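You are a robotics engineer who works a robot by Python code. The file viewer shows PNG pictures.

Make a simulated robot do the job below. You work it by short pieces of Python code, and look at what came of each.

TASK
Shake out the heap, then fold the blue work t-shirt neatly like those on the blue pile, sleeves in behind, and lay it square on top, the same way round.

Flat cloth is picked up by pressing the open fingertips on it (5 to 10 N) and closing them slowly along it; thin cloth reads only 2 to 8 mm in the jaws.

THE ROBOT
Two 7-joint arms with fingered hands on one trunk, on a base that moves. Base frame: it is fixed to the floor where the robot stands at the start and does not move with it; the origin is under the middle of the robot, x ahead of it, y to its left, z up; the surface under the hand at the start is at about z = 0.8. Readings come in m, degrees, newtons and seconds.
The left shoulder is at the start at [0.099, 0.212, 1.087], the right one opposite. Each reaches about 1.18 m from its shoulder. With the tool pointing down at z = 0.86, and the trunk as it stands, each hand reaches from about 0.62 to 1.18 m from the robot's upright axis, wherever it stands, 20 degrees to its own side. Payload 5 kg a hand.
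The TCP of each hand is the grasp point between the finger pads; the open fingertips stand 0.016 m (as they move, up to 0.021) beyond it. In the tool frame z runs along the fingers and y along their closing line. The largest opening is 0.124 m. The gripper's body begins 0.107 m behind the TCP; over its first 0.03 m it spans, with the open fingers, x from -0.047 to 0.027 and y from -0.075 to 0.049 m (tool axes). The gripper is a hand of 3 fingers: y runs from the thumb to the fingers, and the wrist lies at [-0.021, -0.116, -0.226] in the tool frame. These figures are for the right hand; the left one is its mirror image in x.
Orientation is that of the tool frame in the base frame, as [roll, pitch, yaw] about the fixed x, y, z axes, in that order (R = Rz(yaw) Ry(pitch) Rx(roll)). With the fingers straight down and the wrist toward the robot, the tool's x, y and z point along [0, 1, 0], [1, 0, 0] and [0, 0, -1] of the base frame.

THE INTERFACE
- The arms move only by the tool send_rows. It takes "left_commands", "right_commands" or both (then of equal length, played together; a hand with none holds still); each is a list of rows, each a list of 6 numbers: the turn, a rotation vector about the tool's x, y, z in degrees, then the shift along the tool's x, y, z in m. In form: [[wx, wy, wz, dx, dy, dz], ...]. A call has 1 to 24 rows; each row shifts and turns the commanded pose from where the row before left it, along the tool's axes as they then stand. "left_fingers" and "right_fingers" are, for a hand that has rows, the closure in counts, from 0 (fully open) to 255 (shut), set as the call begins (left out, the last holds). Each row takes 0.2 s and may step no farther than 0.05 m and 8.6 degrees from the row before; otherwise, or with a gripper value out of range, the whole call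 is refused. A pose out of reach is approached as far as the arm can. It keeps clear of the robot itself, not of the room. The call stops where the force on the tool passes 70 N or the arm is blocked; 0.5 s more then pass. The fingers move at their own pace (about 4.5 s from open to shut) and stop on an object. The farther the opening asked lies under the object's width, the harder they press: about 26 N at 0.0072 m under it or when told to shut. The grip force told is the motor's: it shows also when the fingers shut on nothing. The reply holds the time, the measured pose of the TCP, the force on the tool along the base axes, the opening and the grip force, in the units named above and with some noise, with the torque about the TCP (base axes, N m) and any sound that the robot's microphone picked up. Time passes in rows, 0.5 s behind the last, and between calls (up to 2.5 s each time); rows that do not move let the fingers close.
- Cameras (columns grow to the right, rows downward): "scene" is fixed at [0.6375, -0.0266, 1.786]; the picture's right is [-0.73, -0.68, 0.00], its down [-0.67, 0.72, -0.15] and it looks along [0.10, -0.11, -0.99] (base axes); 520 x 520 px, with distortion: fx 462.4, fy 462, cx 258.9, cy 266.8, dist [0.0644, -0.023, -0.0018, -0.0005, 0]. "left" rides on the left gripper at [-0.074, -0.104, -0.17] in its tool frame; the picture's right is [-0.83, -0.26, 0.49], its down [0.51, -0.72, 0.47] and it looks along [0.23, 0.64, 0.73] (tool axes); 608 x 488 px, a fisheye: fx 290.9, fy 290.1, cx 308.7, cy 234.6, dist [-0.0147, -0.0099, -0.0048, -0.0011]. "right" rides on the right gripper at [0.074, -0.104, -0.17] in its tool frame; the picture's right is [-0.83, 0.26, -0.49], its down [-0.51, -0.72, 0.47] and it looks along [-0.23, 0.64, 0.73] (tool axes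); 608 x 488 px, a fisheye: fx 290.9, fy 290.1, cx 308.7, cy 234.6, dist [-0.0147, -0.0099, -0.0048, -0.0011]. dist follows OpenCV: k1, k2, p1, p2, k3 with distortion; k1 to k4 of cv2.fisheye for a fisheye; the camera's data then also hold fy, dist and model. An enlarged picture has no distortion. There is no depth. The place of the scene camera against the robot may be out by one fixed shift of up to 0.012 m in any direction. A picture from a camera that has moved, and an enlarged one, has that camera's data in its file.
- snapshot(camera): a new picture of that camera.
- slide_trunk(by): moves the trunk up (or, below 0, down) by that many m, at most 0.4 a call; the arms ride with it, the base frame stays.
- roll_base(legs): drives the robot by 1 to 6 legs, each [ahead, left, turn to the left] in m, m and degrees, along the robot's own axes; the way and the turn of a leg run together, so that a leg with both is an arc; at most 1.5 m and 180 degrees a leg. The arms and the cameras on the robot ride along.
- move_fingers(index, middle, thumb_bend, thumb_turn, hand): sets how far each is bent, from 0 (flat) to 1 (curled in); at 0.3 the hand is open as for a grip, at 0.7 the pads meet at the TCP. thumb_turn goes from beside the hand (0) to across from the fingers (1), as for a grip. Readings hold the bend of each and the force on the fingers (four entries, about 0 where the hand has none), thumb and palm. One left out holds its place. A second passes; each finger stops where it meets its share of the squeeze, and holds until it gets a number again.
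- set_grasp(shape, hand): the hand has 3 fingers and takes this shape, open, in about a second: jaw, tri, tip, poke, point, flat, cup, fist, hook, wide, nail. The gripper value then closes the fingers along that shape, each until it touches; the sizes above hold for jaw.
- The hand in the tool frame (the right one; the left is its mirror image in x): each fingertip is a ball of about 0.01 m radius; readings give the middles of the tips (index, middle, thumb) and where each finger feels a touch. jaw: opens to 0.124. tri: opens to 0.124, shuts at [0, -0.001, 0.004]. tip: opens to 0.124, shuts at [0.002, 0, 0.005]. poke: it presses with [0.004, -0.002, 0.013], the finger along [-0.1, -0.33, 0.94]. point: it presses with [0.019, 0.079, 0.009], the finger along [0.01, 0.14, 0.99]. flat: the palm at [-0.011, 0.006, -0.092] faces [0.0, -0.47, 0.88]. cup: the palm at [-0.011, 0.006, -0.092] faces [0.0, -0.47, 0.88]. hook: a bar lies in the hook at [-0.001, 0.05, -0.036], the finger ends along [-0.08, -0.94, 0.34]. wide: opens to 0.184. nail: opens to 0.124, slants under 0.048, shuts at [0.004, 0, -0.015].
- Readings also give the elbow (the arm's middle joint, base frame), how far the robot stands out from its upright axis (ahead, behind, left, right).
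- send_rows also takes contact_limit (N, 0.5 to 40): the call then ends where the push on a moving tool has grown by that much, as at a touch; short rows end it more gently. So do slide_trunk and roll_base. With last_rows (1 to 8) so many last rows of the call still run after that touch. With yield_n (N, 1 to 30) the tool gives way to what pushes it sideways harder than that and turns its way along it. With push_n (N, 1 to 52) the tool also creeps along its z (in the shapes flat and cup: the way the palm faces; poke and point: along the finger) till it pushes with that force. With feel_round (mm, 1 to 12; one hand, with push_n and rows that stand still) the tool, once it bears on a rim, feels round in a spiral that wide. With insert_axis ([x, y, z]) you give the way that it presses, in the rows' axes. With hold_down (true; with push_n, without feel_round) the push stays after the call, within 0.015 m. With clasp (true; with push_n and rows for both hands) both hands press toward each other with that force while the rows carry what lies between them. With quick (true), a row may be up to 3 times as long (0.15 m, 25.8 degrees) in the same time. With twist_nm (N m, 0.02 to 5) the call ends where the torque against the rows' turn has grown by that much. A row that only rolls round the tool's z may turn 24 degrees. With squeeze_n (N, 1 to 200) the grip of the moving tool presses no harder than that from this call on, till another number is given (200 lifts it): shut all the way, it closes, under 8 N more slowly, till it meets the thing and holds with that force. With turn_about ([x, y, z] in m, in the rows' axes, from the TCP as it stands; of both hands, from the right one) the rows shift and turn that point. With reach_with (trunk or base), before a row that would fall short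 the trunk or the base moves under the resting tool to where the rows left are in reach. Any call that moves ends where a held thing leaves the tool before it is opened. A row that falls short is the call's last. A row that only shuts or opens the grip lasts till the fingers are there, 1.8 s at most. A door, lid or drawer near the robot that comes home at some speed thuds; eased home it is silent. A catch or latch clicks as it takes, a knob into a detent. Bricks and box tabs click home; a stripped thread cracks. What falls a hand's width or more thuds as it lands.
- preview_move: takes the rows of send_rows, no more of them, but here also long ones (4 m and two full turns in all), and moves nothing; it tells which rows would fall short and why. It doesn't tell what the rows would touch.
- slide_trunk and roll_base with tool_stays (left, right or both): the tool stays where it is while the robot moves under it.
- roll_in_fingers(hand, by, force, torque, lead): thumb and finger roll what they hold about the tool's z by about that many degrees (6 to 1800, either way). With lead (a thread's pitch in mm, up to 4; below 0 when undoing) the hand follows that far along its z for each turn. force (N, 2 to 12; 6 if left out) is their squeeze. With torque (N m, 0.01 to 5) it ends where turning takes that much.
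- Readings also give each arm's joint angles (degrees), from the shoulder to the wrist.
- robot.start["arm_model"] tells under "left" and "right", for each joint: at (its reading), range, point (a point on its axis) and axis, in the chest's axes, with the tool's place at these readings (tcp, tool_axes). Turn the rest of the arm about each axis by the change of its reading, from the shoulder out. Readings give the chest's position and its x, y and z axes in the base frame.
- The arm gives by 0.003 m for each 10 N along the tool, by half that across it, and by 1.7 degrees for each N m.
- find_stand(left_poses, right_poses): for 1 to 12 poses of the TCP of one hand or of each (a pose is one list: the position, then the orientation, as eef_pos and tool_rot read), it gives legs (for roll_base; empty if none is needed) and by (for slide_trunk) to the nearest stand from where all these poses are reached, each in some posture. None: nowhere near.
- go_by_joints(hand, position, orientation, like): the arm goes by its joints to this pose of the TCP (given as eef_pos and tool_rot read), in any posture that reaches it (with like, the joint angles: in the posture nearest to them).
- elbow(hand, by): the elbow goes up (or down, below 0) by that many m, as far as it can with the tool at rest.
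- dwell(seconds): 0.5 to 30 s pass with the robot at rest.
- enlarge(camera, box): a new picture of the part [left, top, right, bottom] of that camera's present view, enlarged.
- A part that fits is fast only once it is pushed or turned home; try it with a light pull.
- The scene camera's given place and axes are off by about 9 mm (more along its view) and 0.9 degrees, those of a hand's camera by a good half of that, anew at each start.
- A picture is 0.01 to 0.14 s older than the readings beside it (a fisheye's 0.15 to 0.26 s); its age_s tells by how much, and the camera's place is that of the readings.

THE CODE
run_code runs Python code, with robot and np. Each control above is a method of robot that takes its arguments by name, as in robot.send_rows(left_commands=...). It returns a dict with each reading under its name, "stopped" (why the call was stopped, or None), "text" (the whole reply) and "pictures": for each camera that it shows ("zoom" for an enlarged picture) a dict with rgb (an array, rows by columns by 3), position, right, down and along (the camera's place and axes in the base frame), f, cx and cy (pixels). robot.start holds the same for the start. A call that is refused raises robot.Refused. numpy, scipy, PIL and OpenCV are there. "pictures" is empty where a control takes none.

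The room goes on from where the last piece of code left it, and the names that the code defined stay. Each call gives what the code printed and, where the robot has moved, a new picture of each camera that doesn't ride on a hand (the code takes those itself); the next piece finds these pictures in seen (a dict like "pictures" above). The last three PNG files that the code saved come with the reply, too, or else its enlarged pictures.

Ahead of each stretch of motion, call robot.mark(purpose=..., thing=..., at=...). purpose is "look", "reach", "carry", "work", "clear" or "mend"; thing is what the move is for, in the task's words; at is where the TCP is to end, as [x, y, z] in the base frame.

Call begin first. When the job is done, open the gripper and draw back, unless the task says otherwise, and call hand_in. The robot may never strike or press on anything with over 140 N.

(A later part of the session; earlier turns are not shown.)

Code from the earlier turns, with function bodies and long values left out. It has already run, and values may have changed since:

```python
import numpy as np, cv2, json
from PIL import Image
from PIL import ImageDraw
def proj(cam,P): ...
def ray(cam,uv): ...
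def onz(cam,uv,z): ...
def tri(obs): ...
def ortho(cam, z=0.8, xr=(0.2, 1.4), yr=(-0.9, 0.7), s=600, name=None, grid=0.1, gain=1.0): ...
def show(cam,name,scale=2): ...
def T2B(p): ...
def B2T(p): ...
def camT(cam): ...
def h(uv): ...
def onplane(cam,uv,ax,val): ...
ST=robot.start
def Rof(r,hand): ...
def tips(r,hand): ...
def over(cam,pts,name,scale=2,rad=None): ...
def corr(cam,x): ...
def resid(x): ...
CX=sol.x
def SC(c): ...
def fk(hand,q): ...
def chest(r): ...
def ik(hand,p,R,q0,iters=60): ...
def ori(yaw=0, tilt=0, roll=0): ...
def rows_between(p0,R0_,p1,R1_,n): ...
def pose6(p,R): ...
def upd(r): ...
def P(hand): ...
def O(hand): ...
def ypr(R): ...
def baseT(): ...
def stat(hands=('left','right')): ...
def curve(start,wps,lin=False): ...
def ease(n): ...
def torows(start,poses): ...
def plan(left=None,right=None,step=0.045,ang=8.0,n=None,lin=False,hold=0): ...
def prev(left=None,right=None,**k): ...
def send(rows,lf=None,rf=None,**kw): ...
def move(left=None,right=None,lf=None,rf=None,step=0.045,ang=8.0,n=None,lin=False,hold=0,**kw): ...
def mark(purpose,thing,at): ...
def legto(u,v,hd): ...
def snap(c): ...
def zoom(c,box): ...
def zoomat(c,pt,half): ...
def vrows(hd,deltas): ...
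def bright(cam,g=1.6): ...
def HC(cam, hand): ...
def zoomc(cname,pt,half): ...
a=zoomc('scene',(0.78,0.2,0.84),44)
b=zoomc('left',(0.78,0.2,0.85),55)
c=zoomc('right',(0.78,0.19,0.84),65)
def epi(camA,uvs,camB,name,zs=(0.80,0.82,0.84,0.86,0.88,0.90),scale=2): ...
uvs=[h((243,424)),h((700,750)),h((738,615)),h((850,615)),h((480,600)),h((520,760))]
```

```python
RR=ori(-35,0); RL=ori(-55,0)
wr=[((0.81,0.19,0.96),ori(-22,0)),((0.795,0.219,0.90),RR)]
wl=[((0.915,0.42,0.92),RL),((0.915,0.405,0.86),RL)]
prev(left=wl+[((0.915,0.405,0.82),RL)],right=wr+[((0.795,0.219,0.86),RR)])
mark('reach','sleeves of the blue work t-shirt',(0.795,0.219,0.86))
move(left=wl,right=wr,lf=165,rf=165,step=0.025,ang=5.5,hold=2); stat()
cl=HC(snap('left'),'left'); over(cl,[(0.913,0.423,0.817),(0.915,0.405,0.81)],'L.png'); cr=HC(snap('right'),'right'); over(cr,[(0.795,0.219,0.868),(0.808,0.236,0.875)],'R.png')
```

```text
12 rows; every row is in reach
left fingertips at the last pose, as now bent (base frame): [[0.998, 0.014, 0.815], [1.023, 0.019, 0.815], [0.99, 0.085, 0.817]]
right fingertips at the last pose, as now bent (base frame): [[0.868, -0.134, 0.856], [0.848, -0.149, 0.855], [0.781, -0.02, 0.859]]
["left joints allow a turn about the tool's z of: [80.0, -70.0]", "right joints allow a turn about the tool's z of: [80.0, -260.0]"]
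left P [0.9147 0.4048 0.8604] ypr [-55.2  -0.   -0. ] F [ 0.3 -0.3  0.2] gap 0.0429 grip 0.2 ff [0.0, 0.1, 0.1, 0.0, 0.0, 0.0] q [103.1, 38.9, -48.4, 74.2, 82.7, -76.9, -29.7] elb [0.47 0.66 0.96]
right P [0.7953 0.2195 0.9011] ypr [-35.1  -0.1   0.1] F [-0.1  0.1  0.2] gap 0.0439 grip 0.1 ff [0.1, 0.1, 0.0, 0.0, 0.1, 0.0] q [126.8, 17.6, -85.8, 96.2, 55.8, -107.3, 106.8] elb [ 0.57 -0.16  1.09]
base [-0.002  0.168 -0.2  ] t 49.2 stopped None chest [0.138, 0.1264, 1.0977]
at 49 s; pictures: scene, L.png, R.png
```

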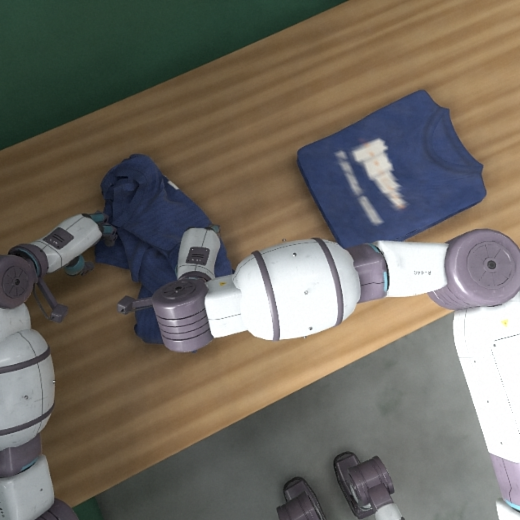

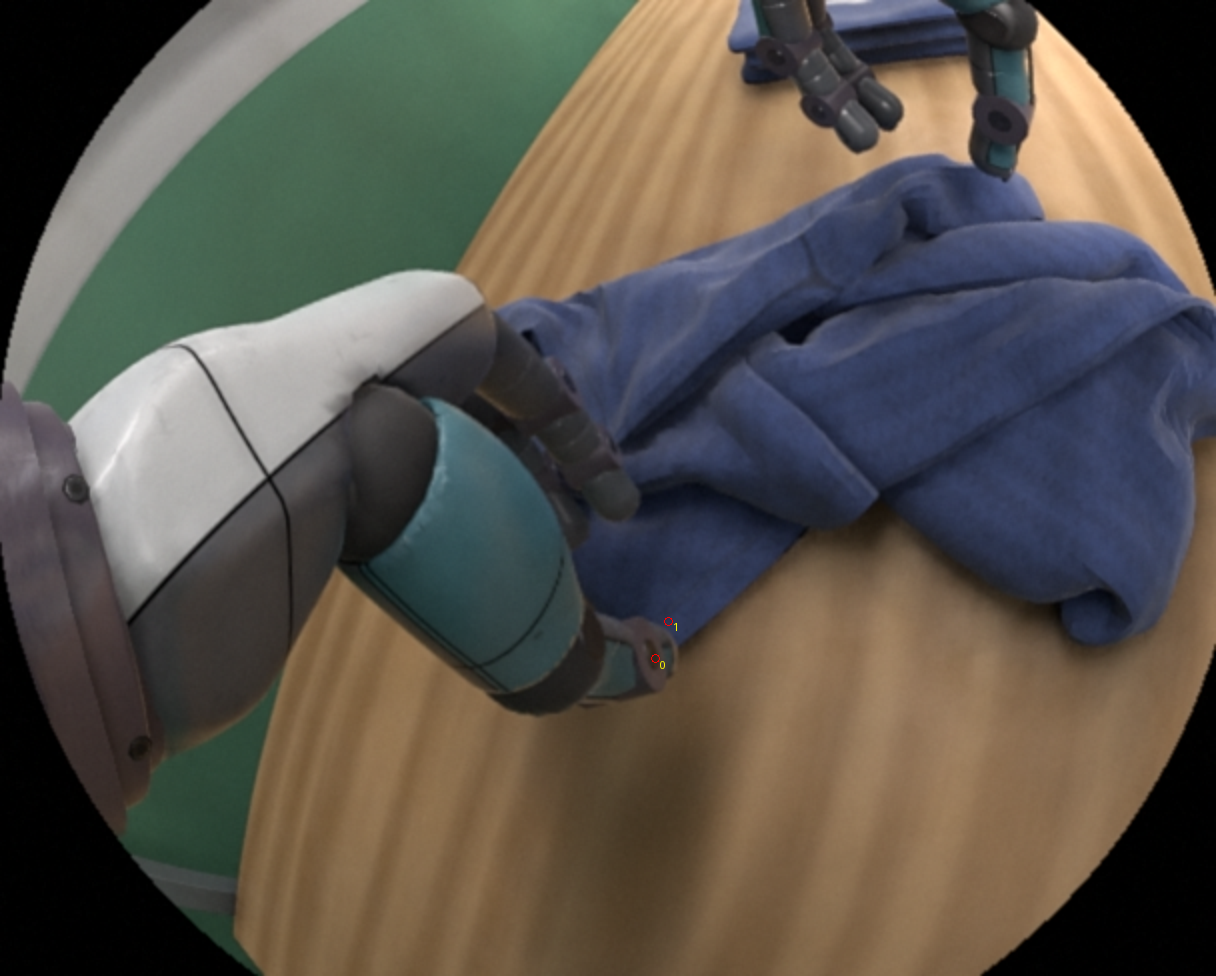

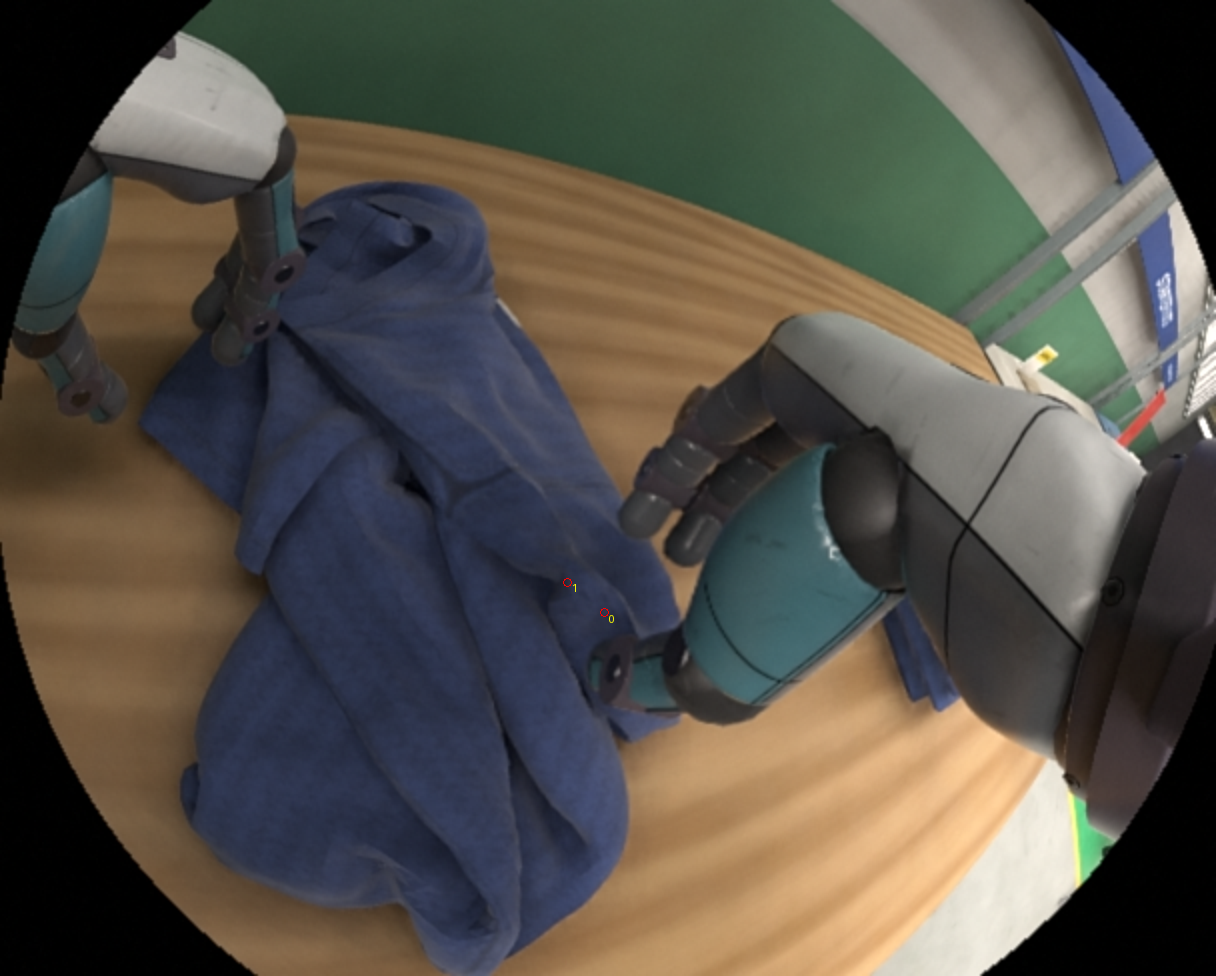

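```python
move(left=[((0.915,0.405,0.828),RL)],right=[((0.795,0.219,0.856),RR)],step=0.015); stat()
move(left=[((0.915,0.405,0.806),RL)],step=0.004,contact_limit=6); stat(['left'])
send({'left':[[0.]*6]*9,'right':[[0.]*6]*9},lf=255,rf=255); stat()
cl=zoomc('left',P('left'),80); show(bright(cl,1.4),'L.png',1); cr=zoomc('right',P('right'),80); show(bright(cr,1.4),'R.png',1)
```

```text
["left joints allow a turn about the tool's z of: [80.0, -70.0]", "right joints allow a turn about the tool's z of: [80.0, -260.0]"]
left P [0.9149 0.4045 0.8271] ypr [-55.2  -0.   -0. ] F [ 0.1 -0.2 -0.4] gap 0.0429 grip 0.0 ff [0.0, 0.0, 0.0, 0.1, 0.0, 0.1] q [100.7, 38.8, -48.6, 73.9, 82.0, -74.8, -30.9] elb [0.46 0.66 0.94]
right P [0.795  0.2188 0.8559] ypr [-35.1  -0.1   0.1] F [ 0.1 -0.3  0.6] gap 0.0439 grip 0.1 ff [0.0, 0.0, 0.0, 0.0, 0.1, 0.0] q [126.4, 17.9, -90.9, 96.5, 55.7, -103.1, 109.8] elb [ 0.57 -0.16  1.09]
base [-0.002  0.168 -0.2  ] t 50.5 stopped None chest [0.1377, 0.1266, 1.0983]
["left joints allow a turn about the tool's z of: [80.0, -70.0]", "stopped in row 7 (left hand): the force on the tool changed by as much as was asked; the commanded pose now lies on the row's line, as far along as the tool got"]
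STOPPED stopped in row 7 (left hand): the force on the tool changed by as much as was asked; the commanded pose now lies on the row's line, as far along as the tool got
left P [0.915  0.4052 0.8158] ypr [-54.8   0.2   0. ] F [-0.5 -0.3  2.6] gap 0.0419 grip 0.1 ff [0.0, 0.0, 0.0, 0.0, 0.1, 0.1] q [99.7, 38.8, -48.3, 73.9, 81.5, -73.9, -30.9] elb [0.46 0.66 0.93]
base [-0.002  0.168 -0.1  ] t 52.3 stopped stopped in row 7 (left hand): the force on the tool changed by as much as was asked; the commanded pose now lies on the row's line, as far along as the tool got chest [0.1372, 0.1266, 1.0983]
["left joints allow a turn about the tool's z of: [80.0, -70.0]", "right joints allow a turn about the tool's z of: [80.0, -260.0]"]
left P [0.9153 0.4047 0.8149] ypr [-54.8   0.2   0.1] F [ 0.2 -0.3  2.6] gap 0.0 grip 26.4 ff [0.1, 0.0, 0.0, 0.0, 0.0, 0.0] q [99.6, 38.8, -48.3, 74.0, 81.5, -73.8, -31.0] elb [0.46 0.66 0.93]
right P [0.7947 0.2187 0.8561] ypr [-35.1  -0.1   0.1] F [0.1 0.1 0.3] gap 0.0 grip 25.8 ff [0.0, 0.0, 0.1, 0.1, 0.1, 0.1] q [126.4, 17.9, -90.9, 96.5, 55.7, -103.1, 109.8] elb [ 0.57 -0.16  1.09]
base [-0.002  0.168 -0.2  ] t 56.8 stopped None chest [0.1374, 0.1265, 1.0983]
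at 57 s; pictures: scene, L.png, R.png
```

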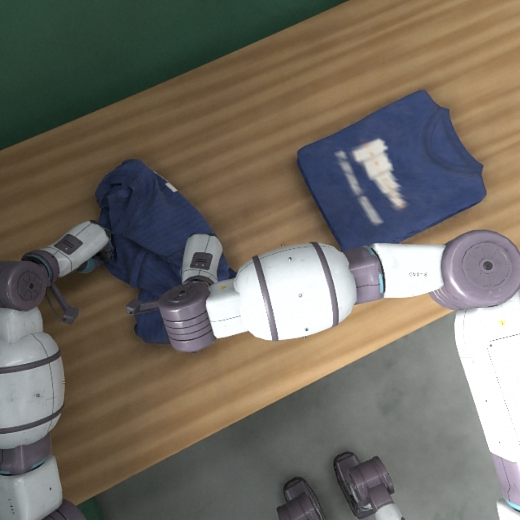

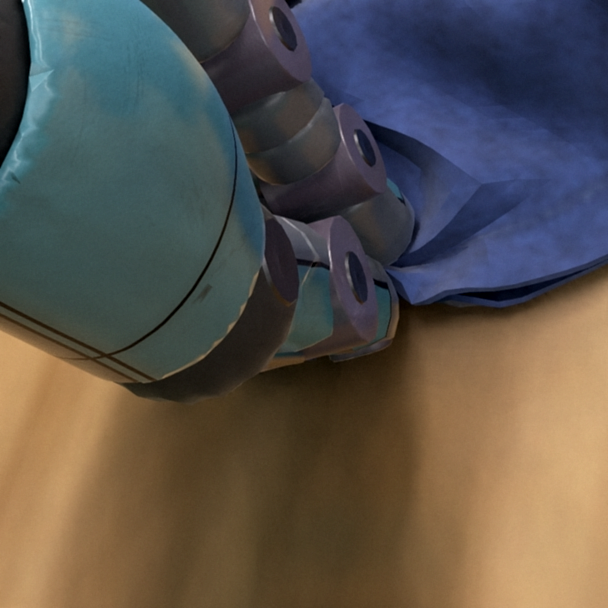

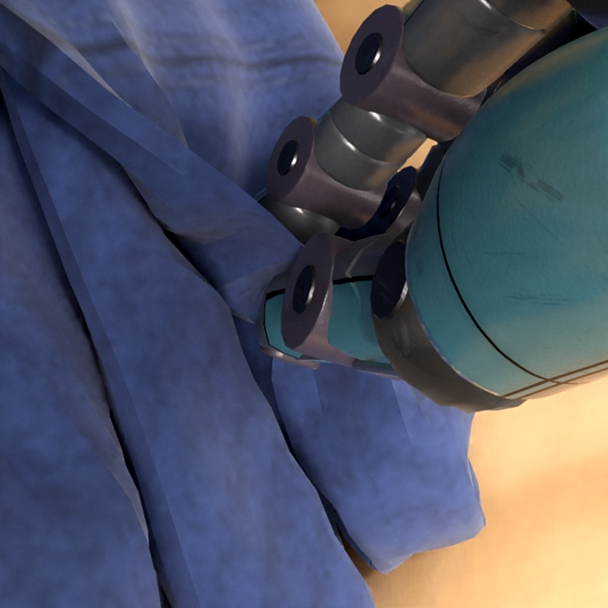

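```python
mark('work','blue work t-shirt (spread by the sleeves)',(0.88,0.08,1.0))
move(left=[((0.912,0.42,0.86),ori(-52,0)),((0.90,0.48,0.92),ori(-45,0))],right=[((0.80,0.205,0.91),ori(-30,0)),((0.83,0.14,0.97),ori(-10,0))],step=0.02,hold=1); stat()
cl=snap('left'); show(cl,'L.png'); cr=snap('right'); show(cr,'R.png')
```

```text
["left joints allow a turn about the tool's z of: [80.0, -200.0]", "right joints allow a turn about the tool's z of: [130.0, -210.0]"]
left P [0.9003 0.4805 0.9188] ypr [-45.1  -0.   -0.2] F [ 0.4 -0.6  0. ] gap 0.0 grip 25.8 ff [0.0, 0.1, 0.0, 0.0, 0.0, 0.0] q [104.8, 45.2, -45.7, 77.5, 81.7, -79.2, -21.6] elb [0.44 0.7  0.98]
right P [0.8307 0.1399 0.9694] ypr [-9.9  0.1  0.2] F [-0.2  0.2 -0.1] gap 0.0 grip 26.0 ff [0.1, 0.0, 0.0, 0.0, 0.1, 0.1] q [132.8, 30.7, -85.6, 99.6, 60.6, -88.8, 77.6] elb [ 0.52 -0.26  1.14]
base [-0.002  0.168 -0.2  ] t 59.6 stopped None chest [0.1378, 0.1264, 1.0981]
at 60 s; pictures: scene, L.png, R.png
```

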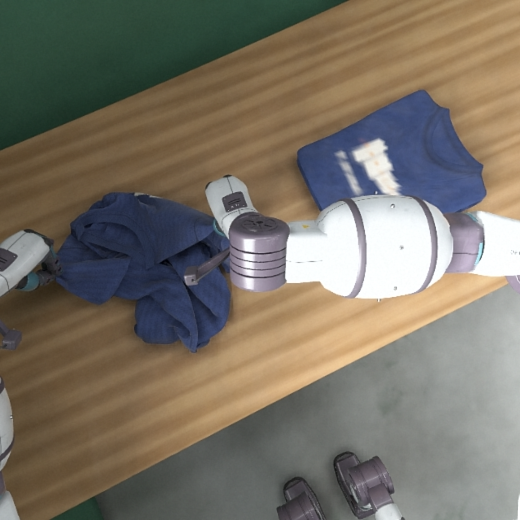

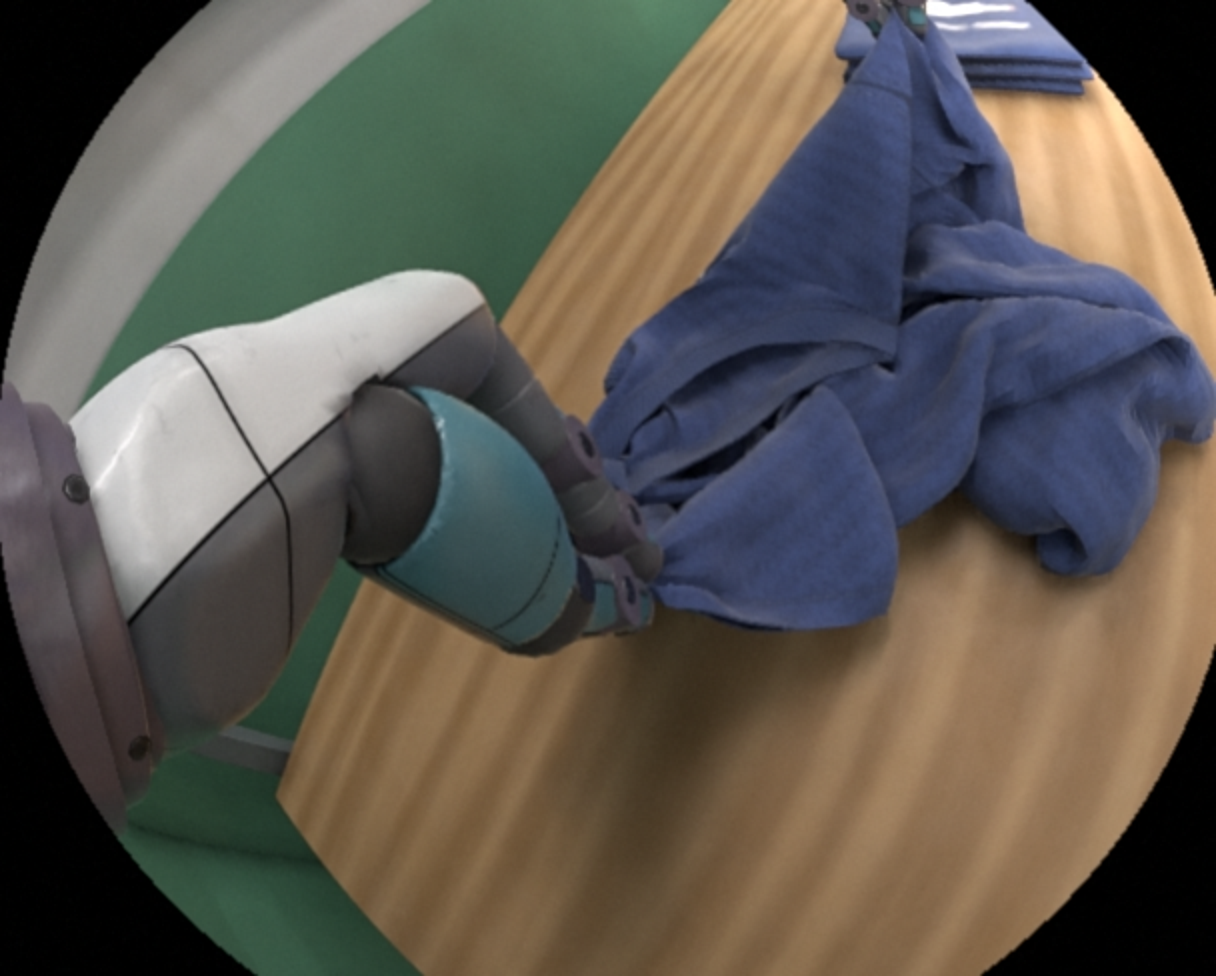

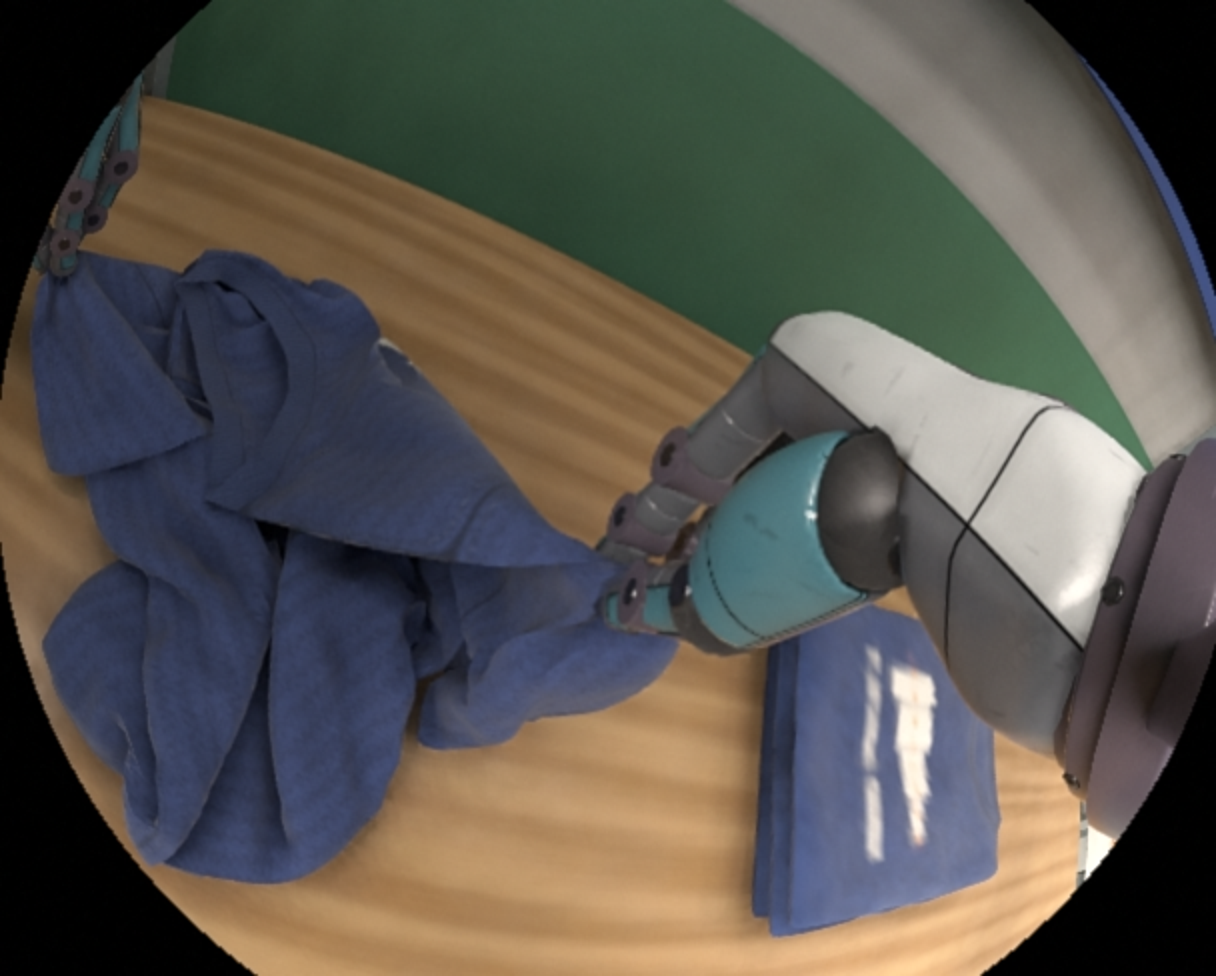

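```python
move(left=[((0.93,0.54,1.02),ori(-35,5))],right=[((0.92,0.02,1.06),ori(10,5))],step=0.025,hold=2); stat()
cl=snap('left'); show(cl,'L.png'); cr=snap('right'); show(cr,'R.png')
cs=zoom('scene',[0,100,320,420]); show(bright(cs,1.4),'z1.png')
```

```text
["left joints allow a turn about the tool's z of: [70.0, -170.0]", "right joints allow a turn about the tool's z of: [140.0, -120.0]"]
left P [0.9297 0.5397 1.0201] ypr [-34.7   4.7  -0.1] F [ 0.2 -0.9 -0.2] gap 0.0 grip 26.2 ff [0.1, 0.0, 0.1, 0.0, 0.0, 0.0] q [111.7, 45.5, -42.5, 71.4, 78.9, -80.7, -17.1] elb [0.45 0.7  1.02]
right P [0.9201 0.0199 1.0604] ypr [ 9.7  4.8 -0.2] F [-0.3  0.2 -0.1] gap 0.0 grip 26.6 ff [0.0, 0.1, 0.1, 0.0, 0.0, 0.1] q [135.1, 39.1, -80.4, 86.8, 70.0, -72.8, 39.6] elb [ 0.49 -0.32  1.15]
base [-0.002  0.168 -0.2  ] t 62.8 stopped None chest [0.1378, 0.1265, 1.0979]
at 65 s; pictures: scene, L.png, R.png, z1.png
```

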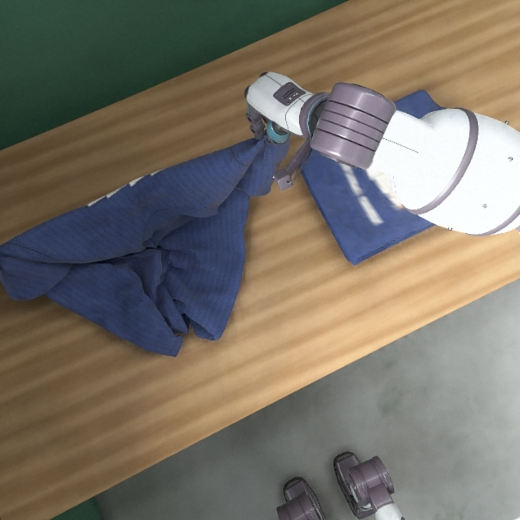

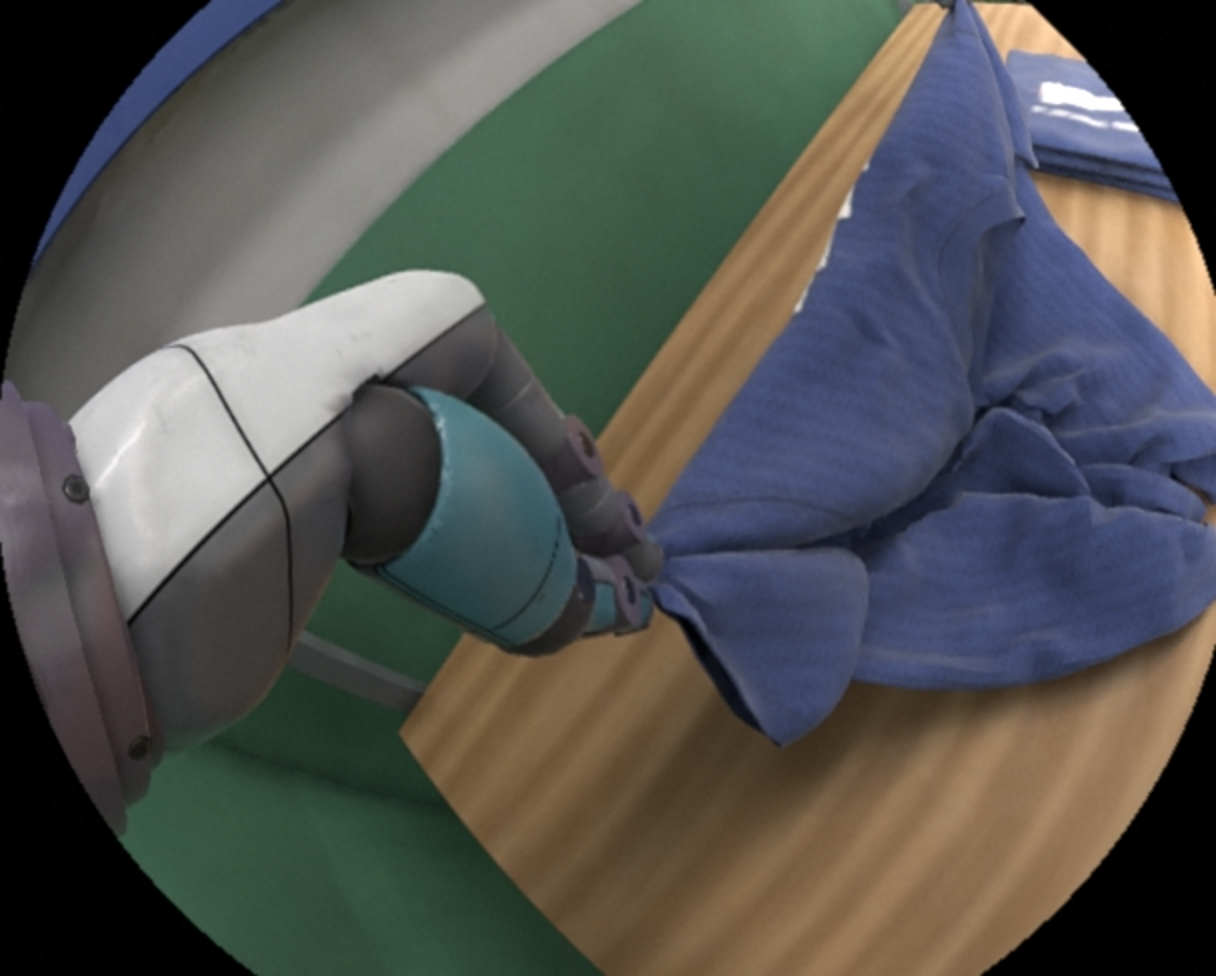

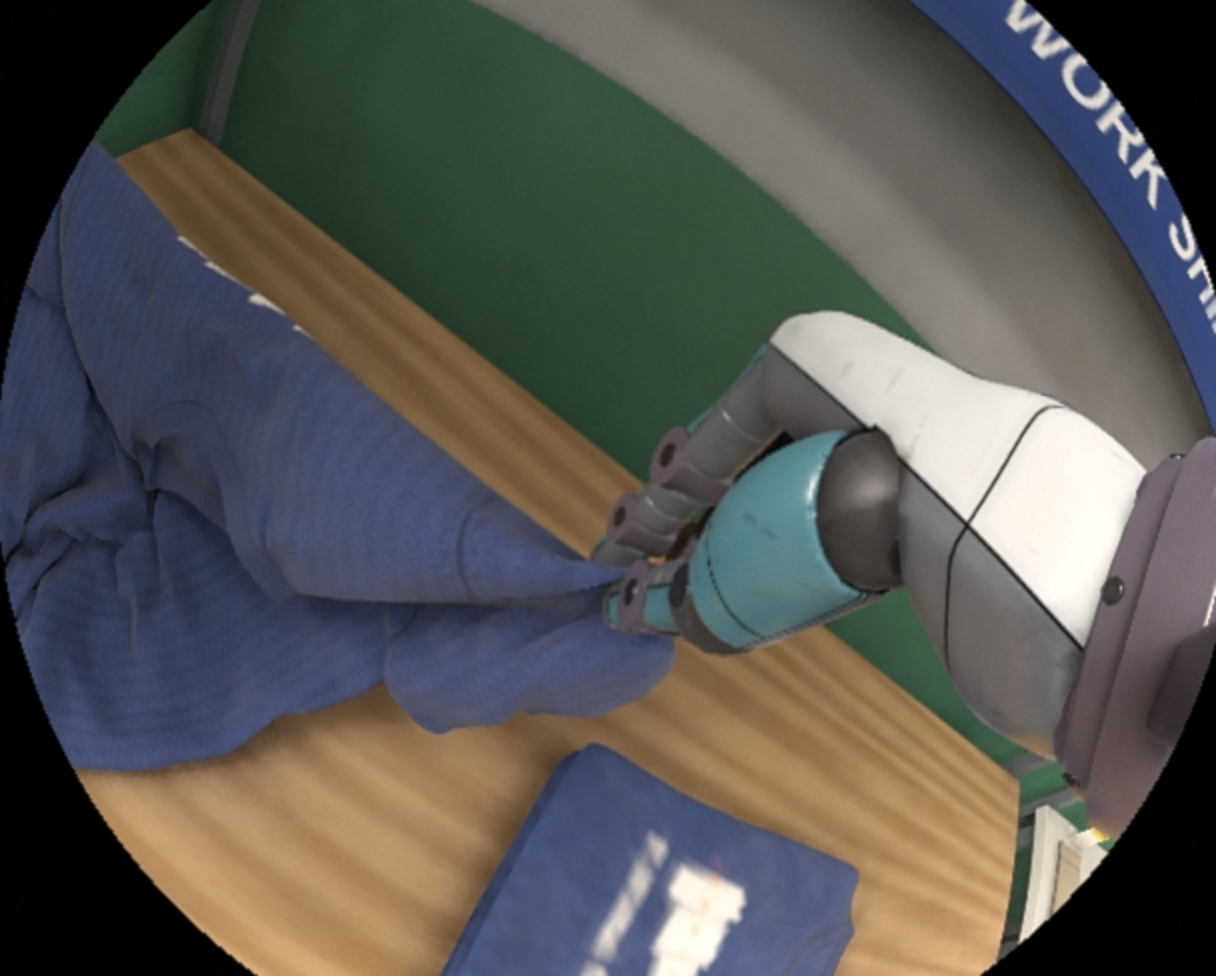

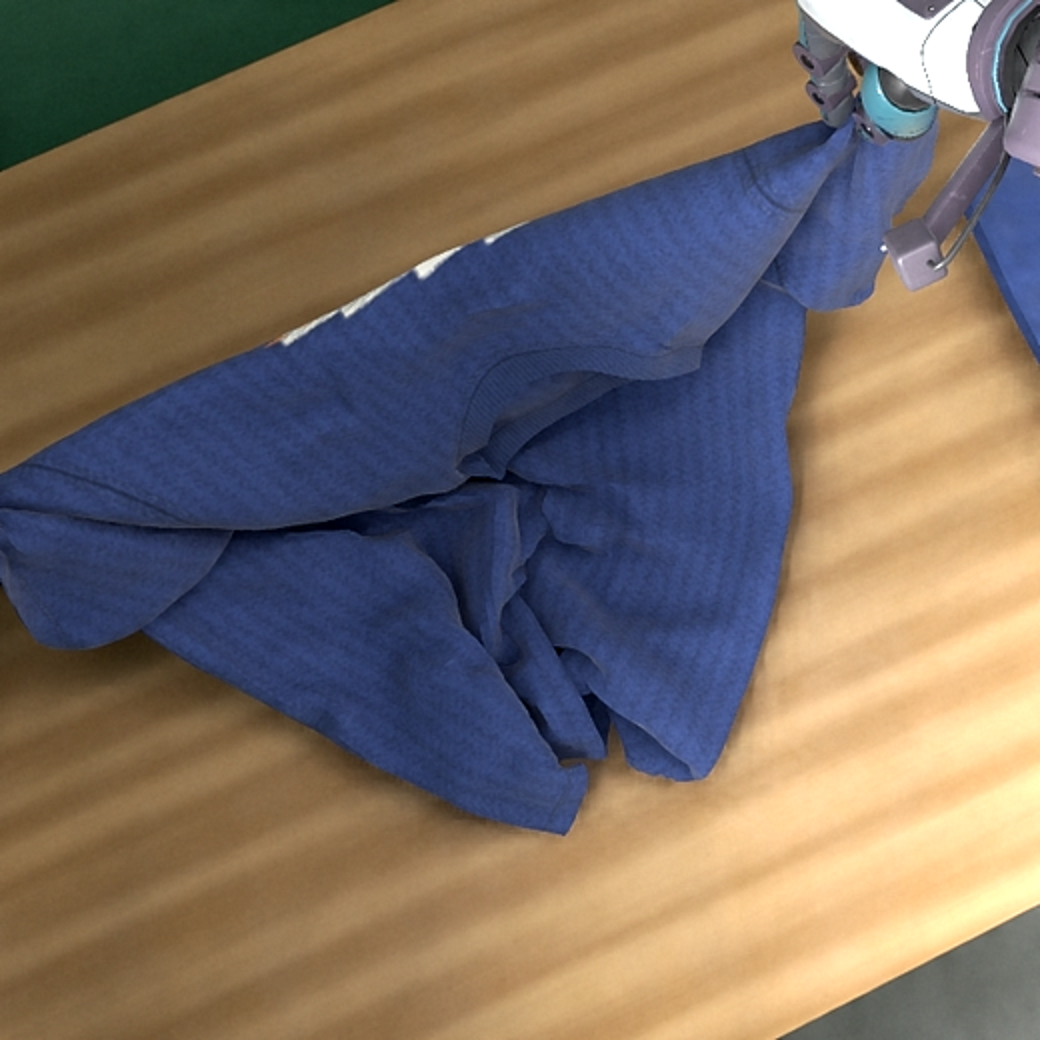

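```python
move(left=[((0.945,0.545,0.92),ori(-32,3)),((1.01,0.555,0.835),ori(-25,0))],right=[((0.95,0.035,0.98),ori(10,5))],step=0.025,hold=1); stat()
cl=snap('left'); show(cl,'L.png')
cs=zoom('scene',[0,100,260,360]); ortho(bright(cs,1.4),z=0.83,xr=(0.65,1.15),yr=(0.1,0.7),s=1700,grid=0.05,name='o0.png')
```

```text
["left joints allow a turn about the tool's z of: [30.0, -130.0]", "right joints allow a turn about the tool's z of: [140.0, -110.0]"]
left P [1.0112 0.5546 0.835 ] ypr [-25.1  -0.    0.3] F [-0.1 -1.1  0.5] gap 0.0 grip 26.1 ff [0.1, 0.1, 0.1, 0.0, 0.0, 0.1] q [106.7, 37.8, -48.8, 54.6, 71.0, -67.8, -18.3] elb [0.48 0.65 0.98]
right P [0.9495 0.035  0.9804] ypr [10.2  4.8 -0.1] F [ 0.2  0.3 -0.1] gap 0.0 grip 25.8 ff [0.0, 0.0, 0.1, 0.1, 0.1, 0.0] q [129.9, 37.0, -82.5, 84.2, 65.9, -66.9, 40.4] elb [ 0.5  -0.3   1.12]
base [-0.002  0.168 -0.2  ] t 70.8 stopped None chest [0.1379, 0.1263, 1.0979]
at 72 s; pictures: scene, L.png, o0.png
```

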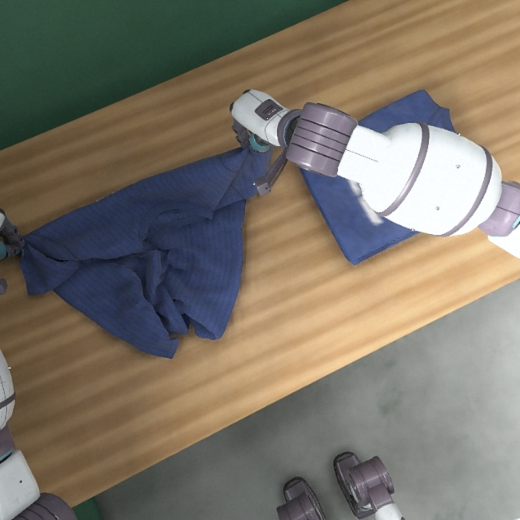

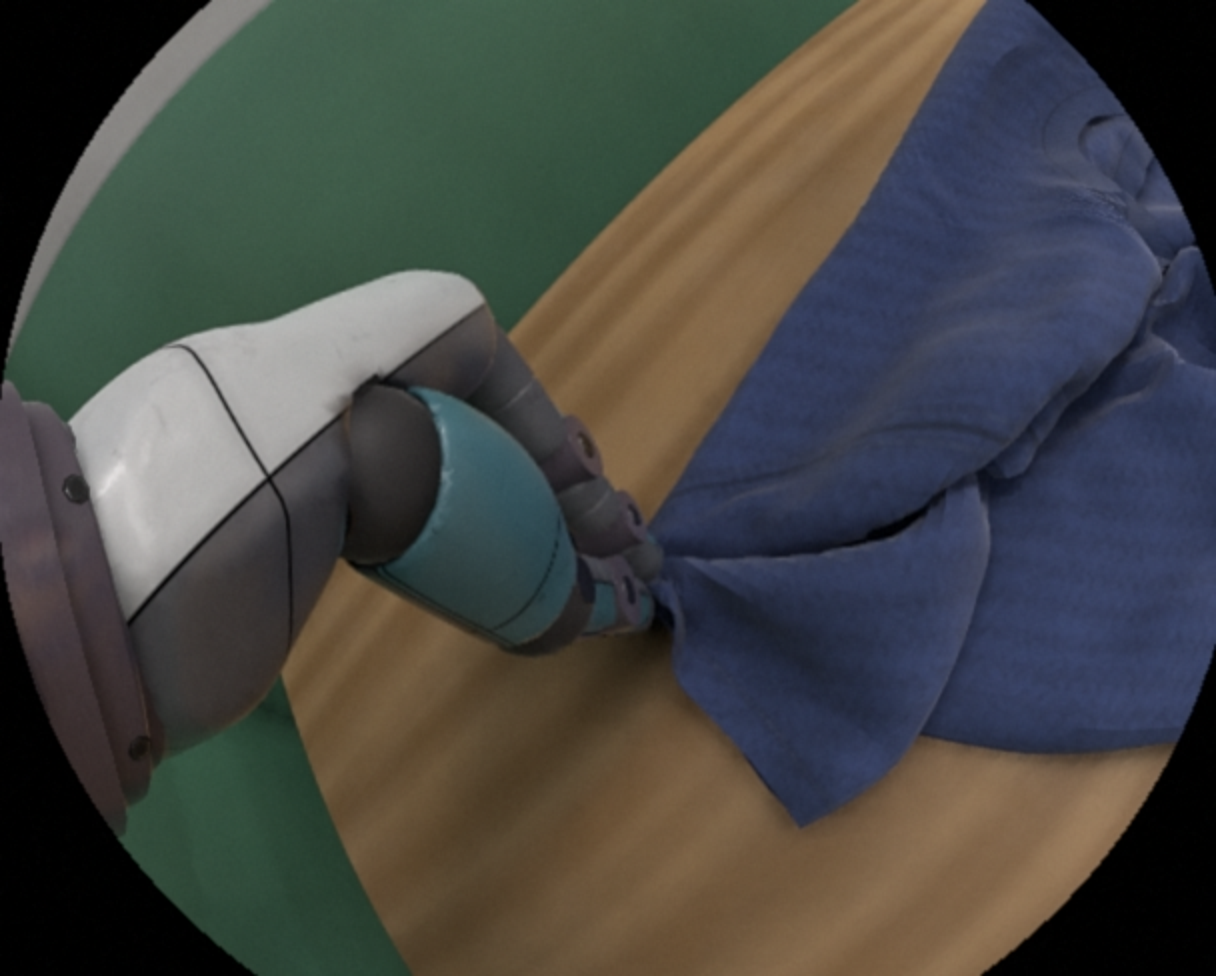

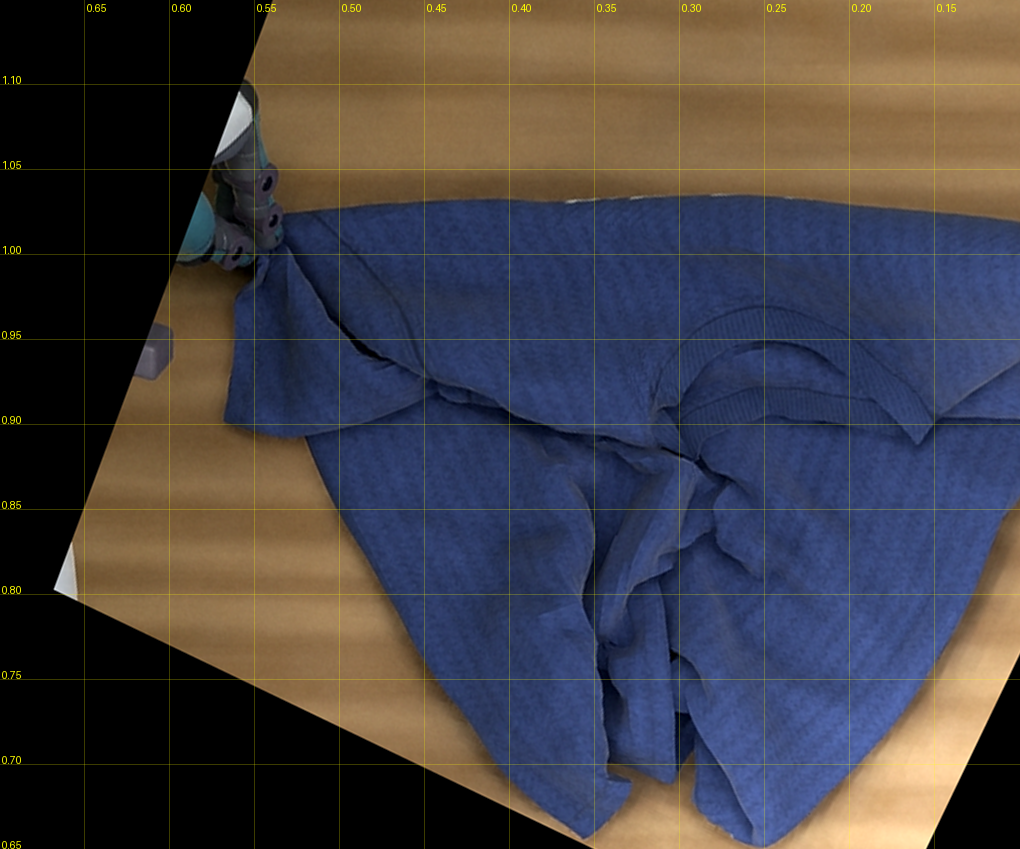

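```python
mark('reach','left sleeve, top edge',(0.914,0.547,0.817))
send({'left':[[0.]*6]*2},lf=160)
RL=ori(-8,0)
move(left=[((1.0,0.565,0.885),ori(-22,0)),((0.93,0.555,0.89),ori(-10,0)),((0.914,0.549,0.87),RL)],step=0.025,hold=1); stat(['left'])
cl=HC(snap('left'),'left'); over(cl,[(0.914,0.547,0.81),(0.90,0.567,0.81)],'L.png')
ortho(bright(cl,1.3),z=0.815,xr=(0.8,1.05),yr=(0.4,0.65),s=3000,grid=0.02,name='o0.png')
```

```text
["left joints allow a turn about the tool's z of: [30.0, -130.0]"]
["left joints allow a turn about the tool's z of: [100.0, -160.0]"]
left P [0.9137 0.5499 0.8702] ypr [-8.1 -0.1 -0.1] F [ 0.1 -0.2  0.3] gap 0.0462 grip 0.0 ff [0.1, 0.0, 0.0, 0.0, 0.0, 0.0] q [100.7, 50.7, -48.7, 83.8, 61.0, -72.8, 16.2] elb [0.4  0.73 0.97]
base [-0.002  0.168 -0.2  ] t 75.5 stopped None chest [0.1378, 0.1265, 1.0978]
at 76 s; pictures: scene, L.png, o0.png
```

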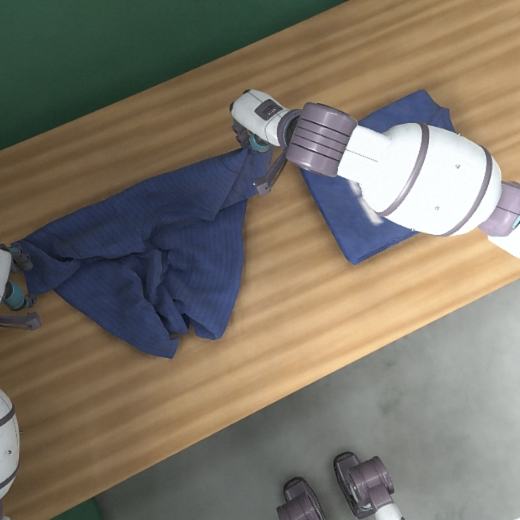

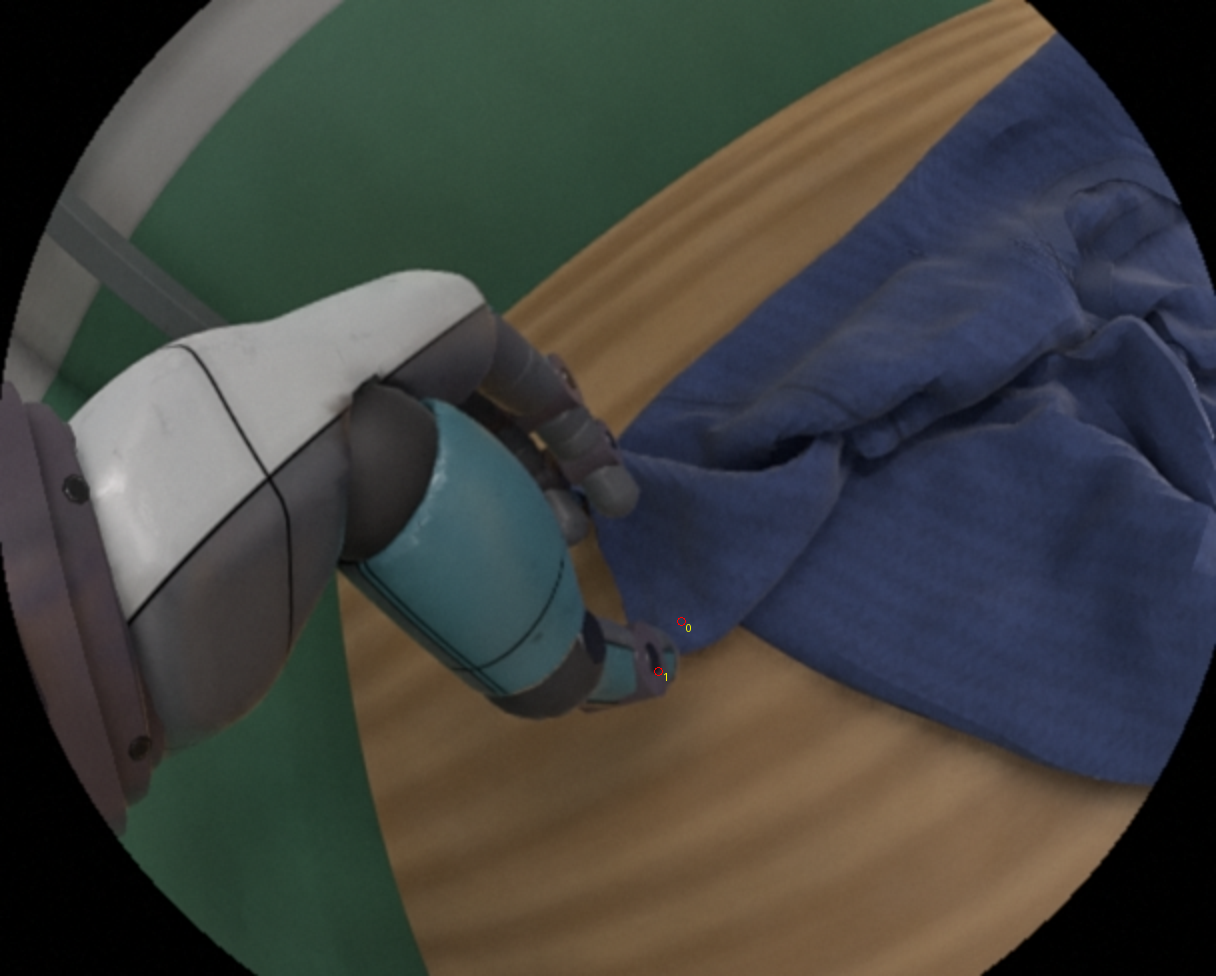

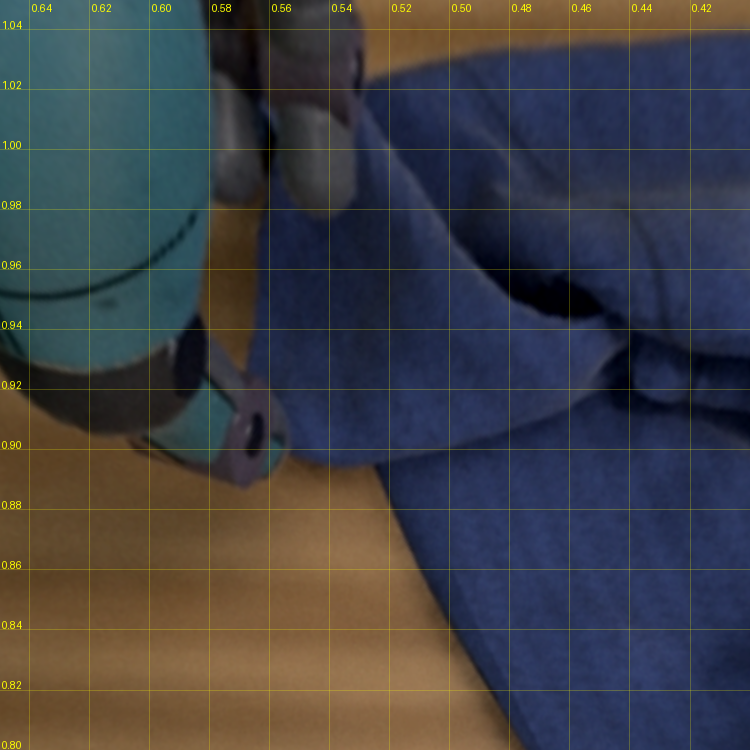

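```python
move(left=[((0.913,0.548,0.819),RL)],step=0.015)
send({'left':[[0.]*6]*3},push_n=7); stat(['left'])
send({'left':[[0.]*6]*9},lf=255,push_n=7); stat(['left'])
cl=zoomc('left',P('left'),80); show(bright(cl,1.4),'L.png',1)
```

```text
["left joints allow a turn about the tool's z of: [100.0, -160.0]"]
["left joints allow a turn about the tool's z of: [100.0, -160.0]"]
left P [0.9132 0.547  0.8147] ypr [-8.2  0.2 -0.2] F [ 0.4 -0.9  6.1] gap 0.0462 grip 0.2 ff [0.0, 0.0, 0.1, 0.1, 0.1, 0.1] q [96.1, 50.6, -48.8, 83.9, 59.0, -68.3, 16.6] elb [0.39 0.73 0.94]
base [-0.002  0.168 -0.2  ] t 77.7 stopped None chest [0.1374, 0.1265, 1.0978]
["left joints allow a turn about the tool's z of: [100.0, -160.0]"]
left P [0.9135 0.5471 0.8149] ypr [-8.2  0.2 -0.2] F [ 0.2 -0.2  7.4] gap 0.0 grip 26.2 ff [0.0, 0.0, 0.0, 0.0, 0.0, 0.1] q [96.1, 50.5, -48.7, 83.8, 59.0, -68.3, 16.6] elb [0.39 0.73 0.94]
base [-0.002  0.168 -0.1  ] t 81.9 stopped None chest [0.1372, 0.1264, 1.0978]
at 83 s; pictures: scene, L.png
```

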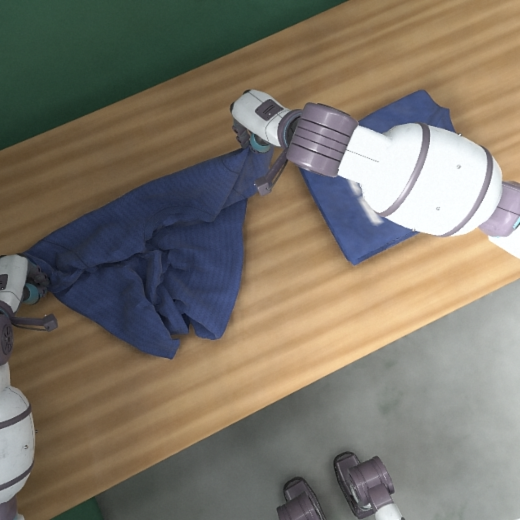

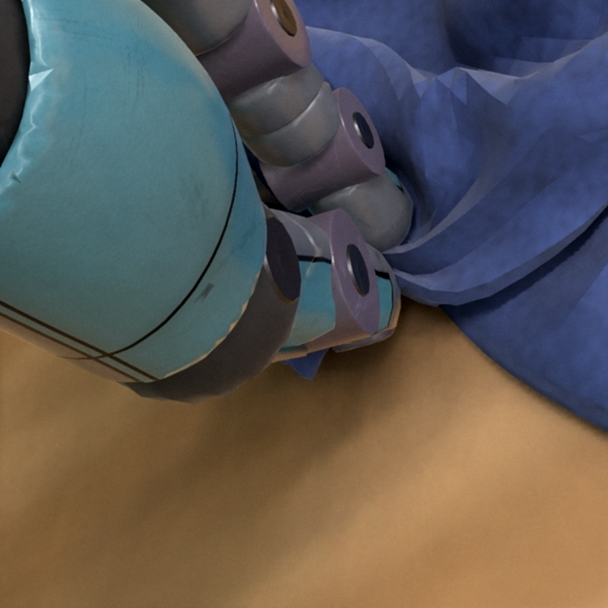

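```python
mark('work','blue work t-shirt (lift and shake out)',(0.85,0.02,1.55))
move(left=[((0.91,0.555,0.93),ori(-8,3)),((0.88,0.60,1.22),ori(-12,25))],right=[((0.94,0.03,1.04),ori(10,8)),((0.88,0.02,1.22),ori(10,25))],step=0.035,hold=2); stat()
cl=snap('left'); show(cl,'L.png'); cr=snap('right'); show(cr,'R.png')
```

```text
["left joints allow a turn about the tool's z of: [100.0, -180.0]", "right joints allow a turn about the tool's z of: [150.0, -190.0]"]
left P [0.8799 0.6004 1.2158] ypr [-11.4  25.   -0. ] F [-0.3 -1.3 -0.8] gap 0.0 grip 25.2 ff [0.1, 0.0, 0.1, 0.0, 0.0, 0.1] q [115.6, 56.1, -35.8, 88.2, 67.3, -73.9, 10.1] elb [0.38 0.76 1.06]
right P [0.8805 0.0198 1.2191] ypr [ 9.9 25.   0.3] F [-0.4  0.5 -0.6] gap 0.0 grip 26.1 ff [0.1, 0.0, 0.0, 0.1, 0.0, 0.0] q [141.3, 45.1, -75.1, 98.6, 61.1, -69.0, 47.2] elb [ 0.45 -0.36  1.19]
base [-0.002  0.168 -0.2  ] t 86.2 stopped None chest [0.1377, 0.1267, 1.0992]
at 87 s; pictures: scene, L.png, R.png
```

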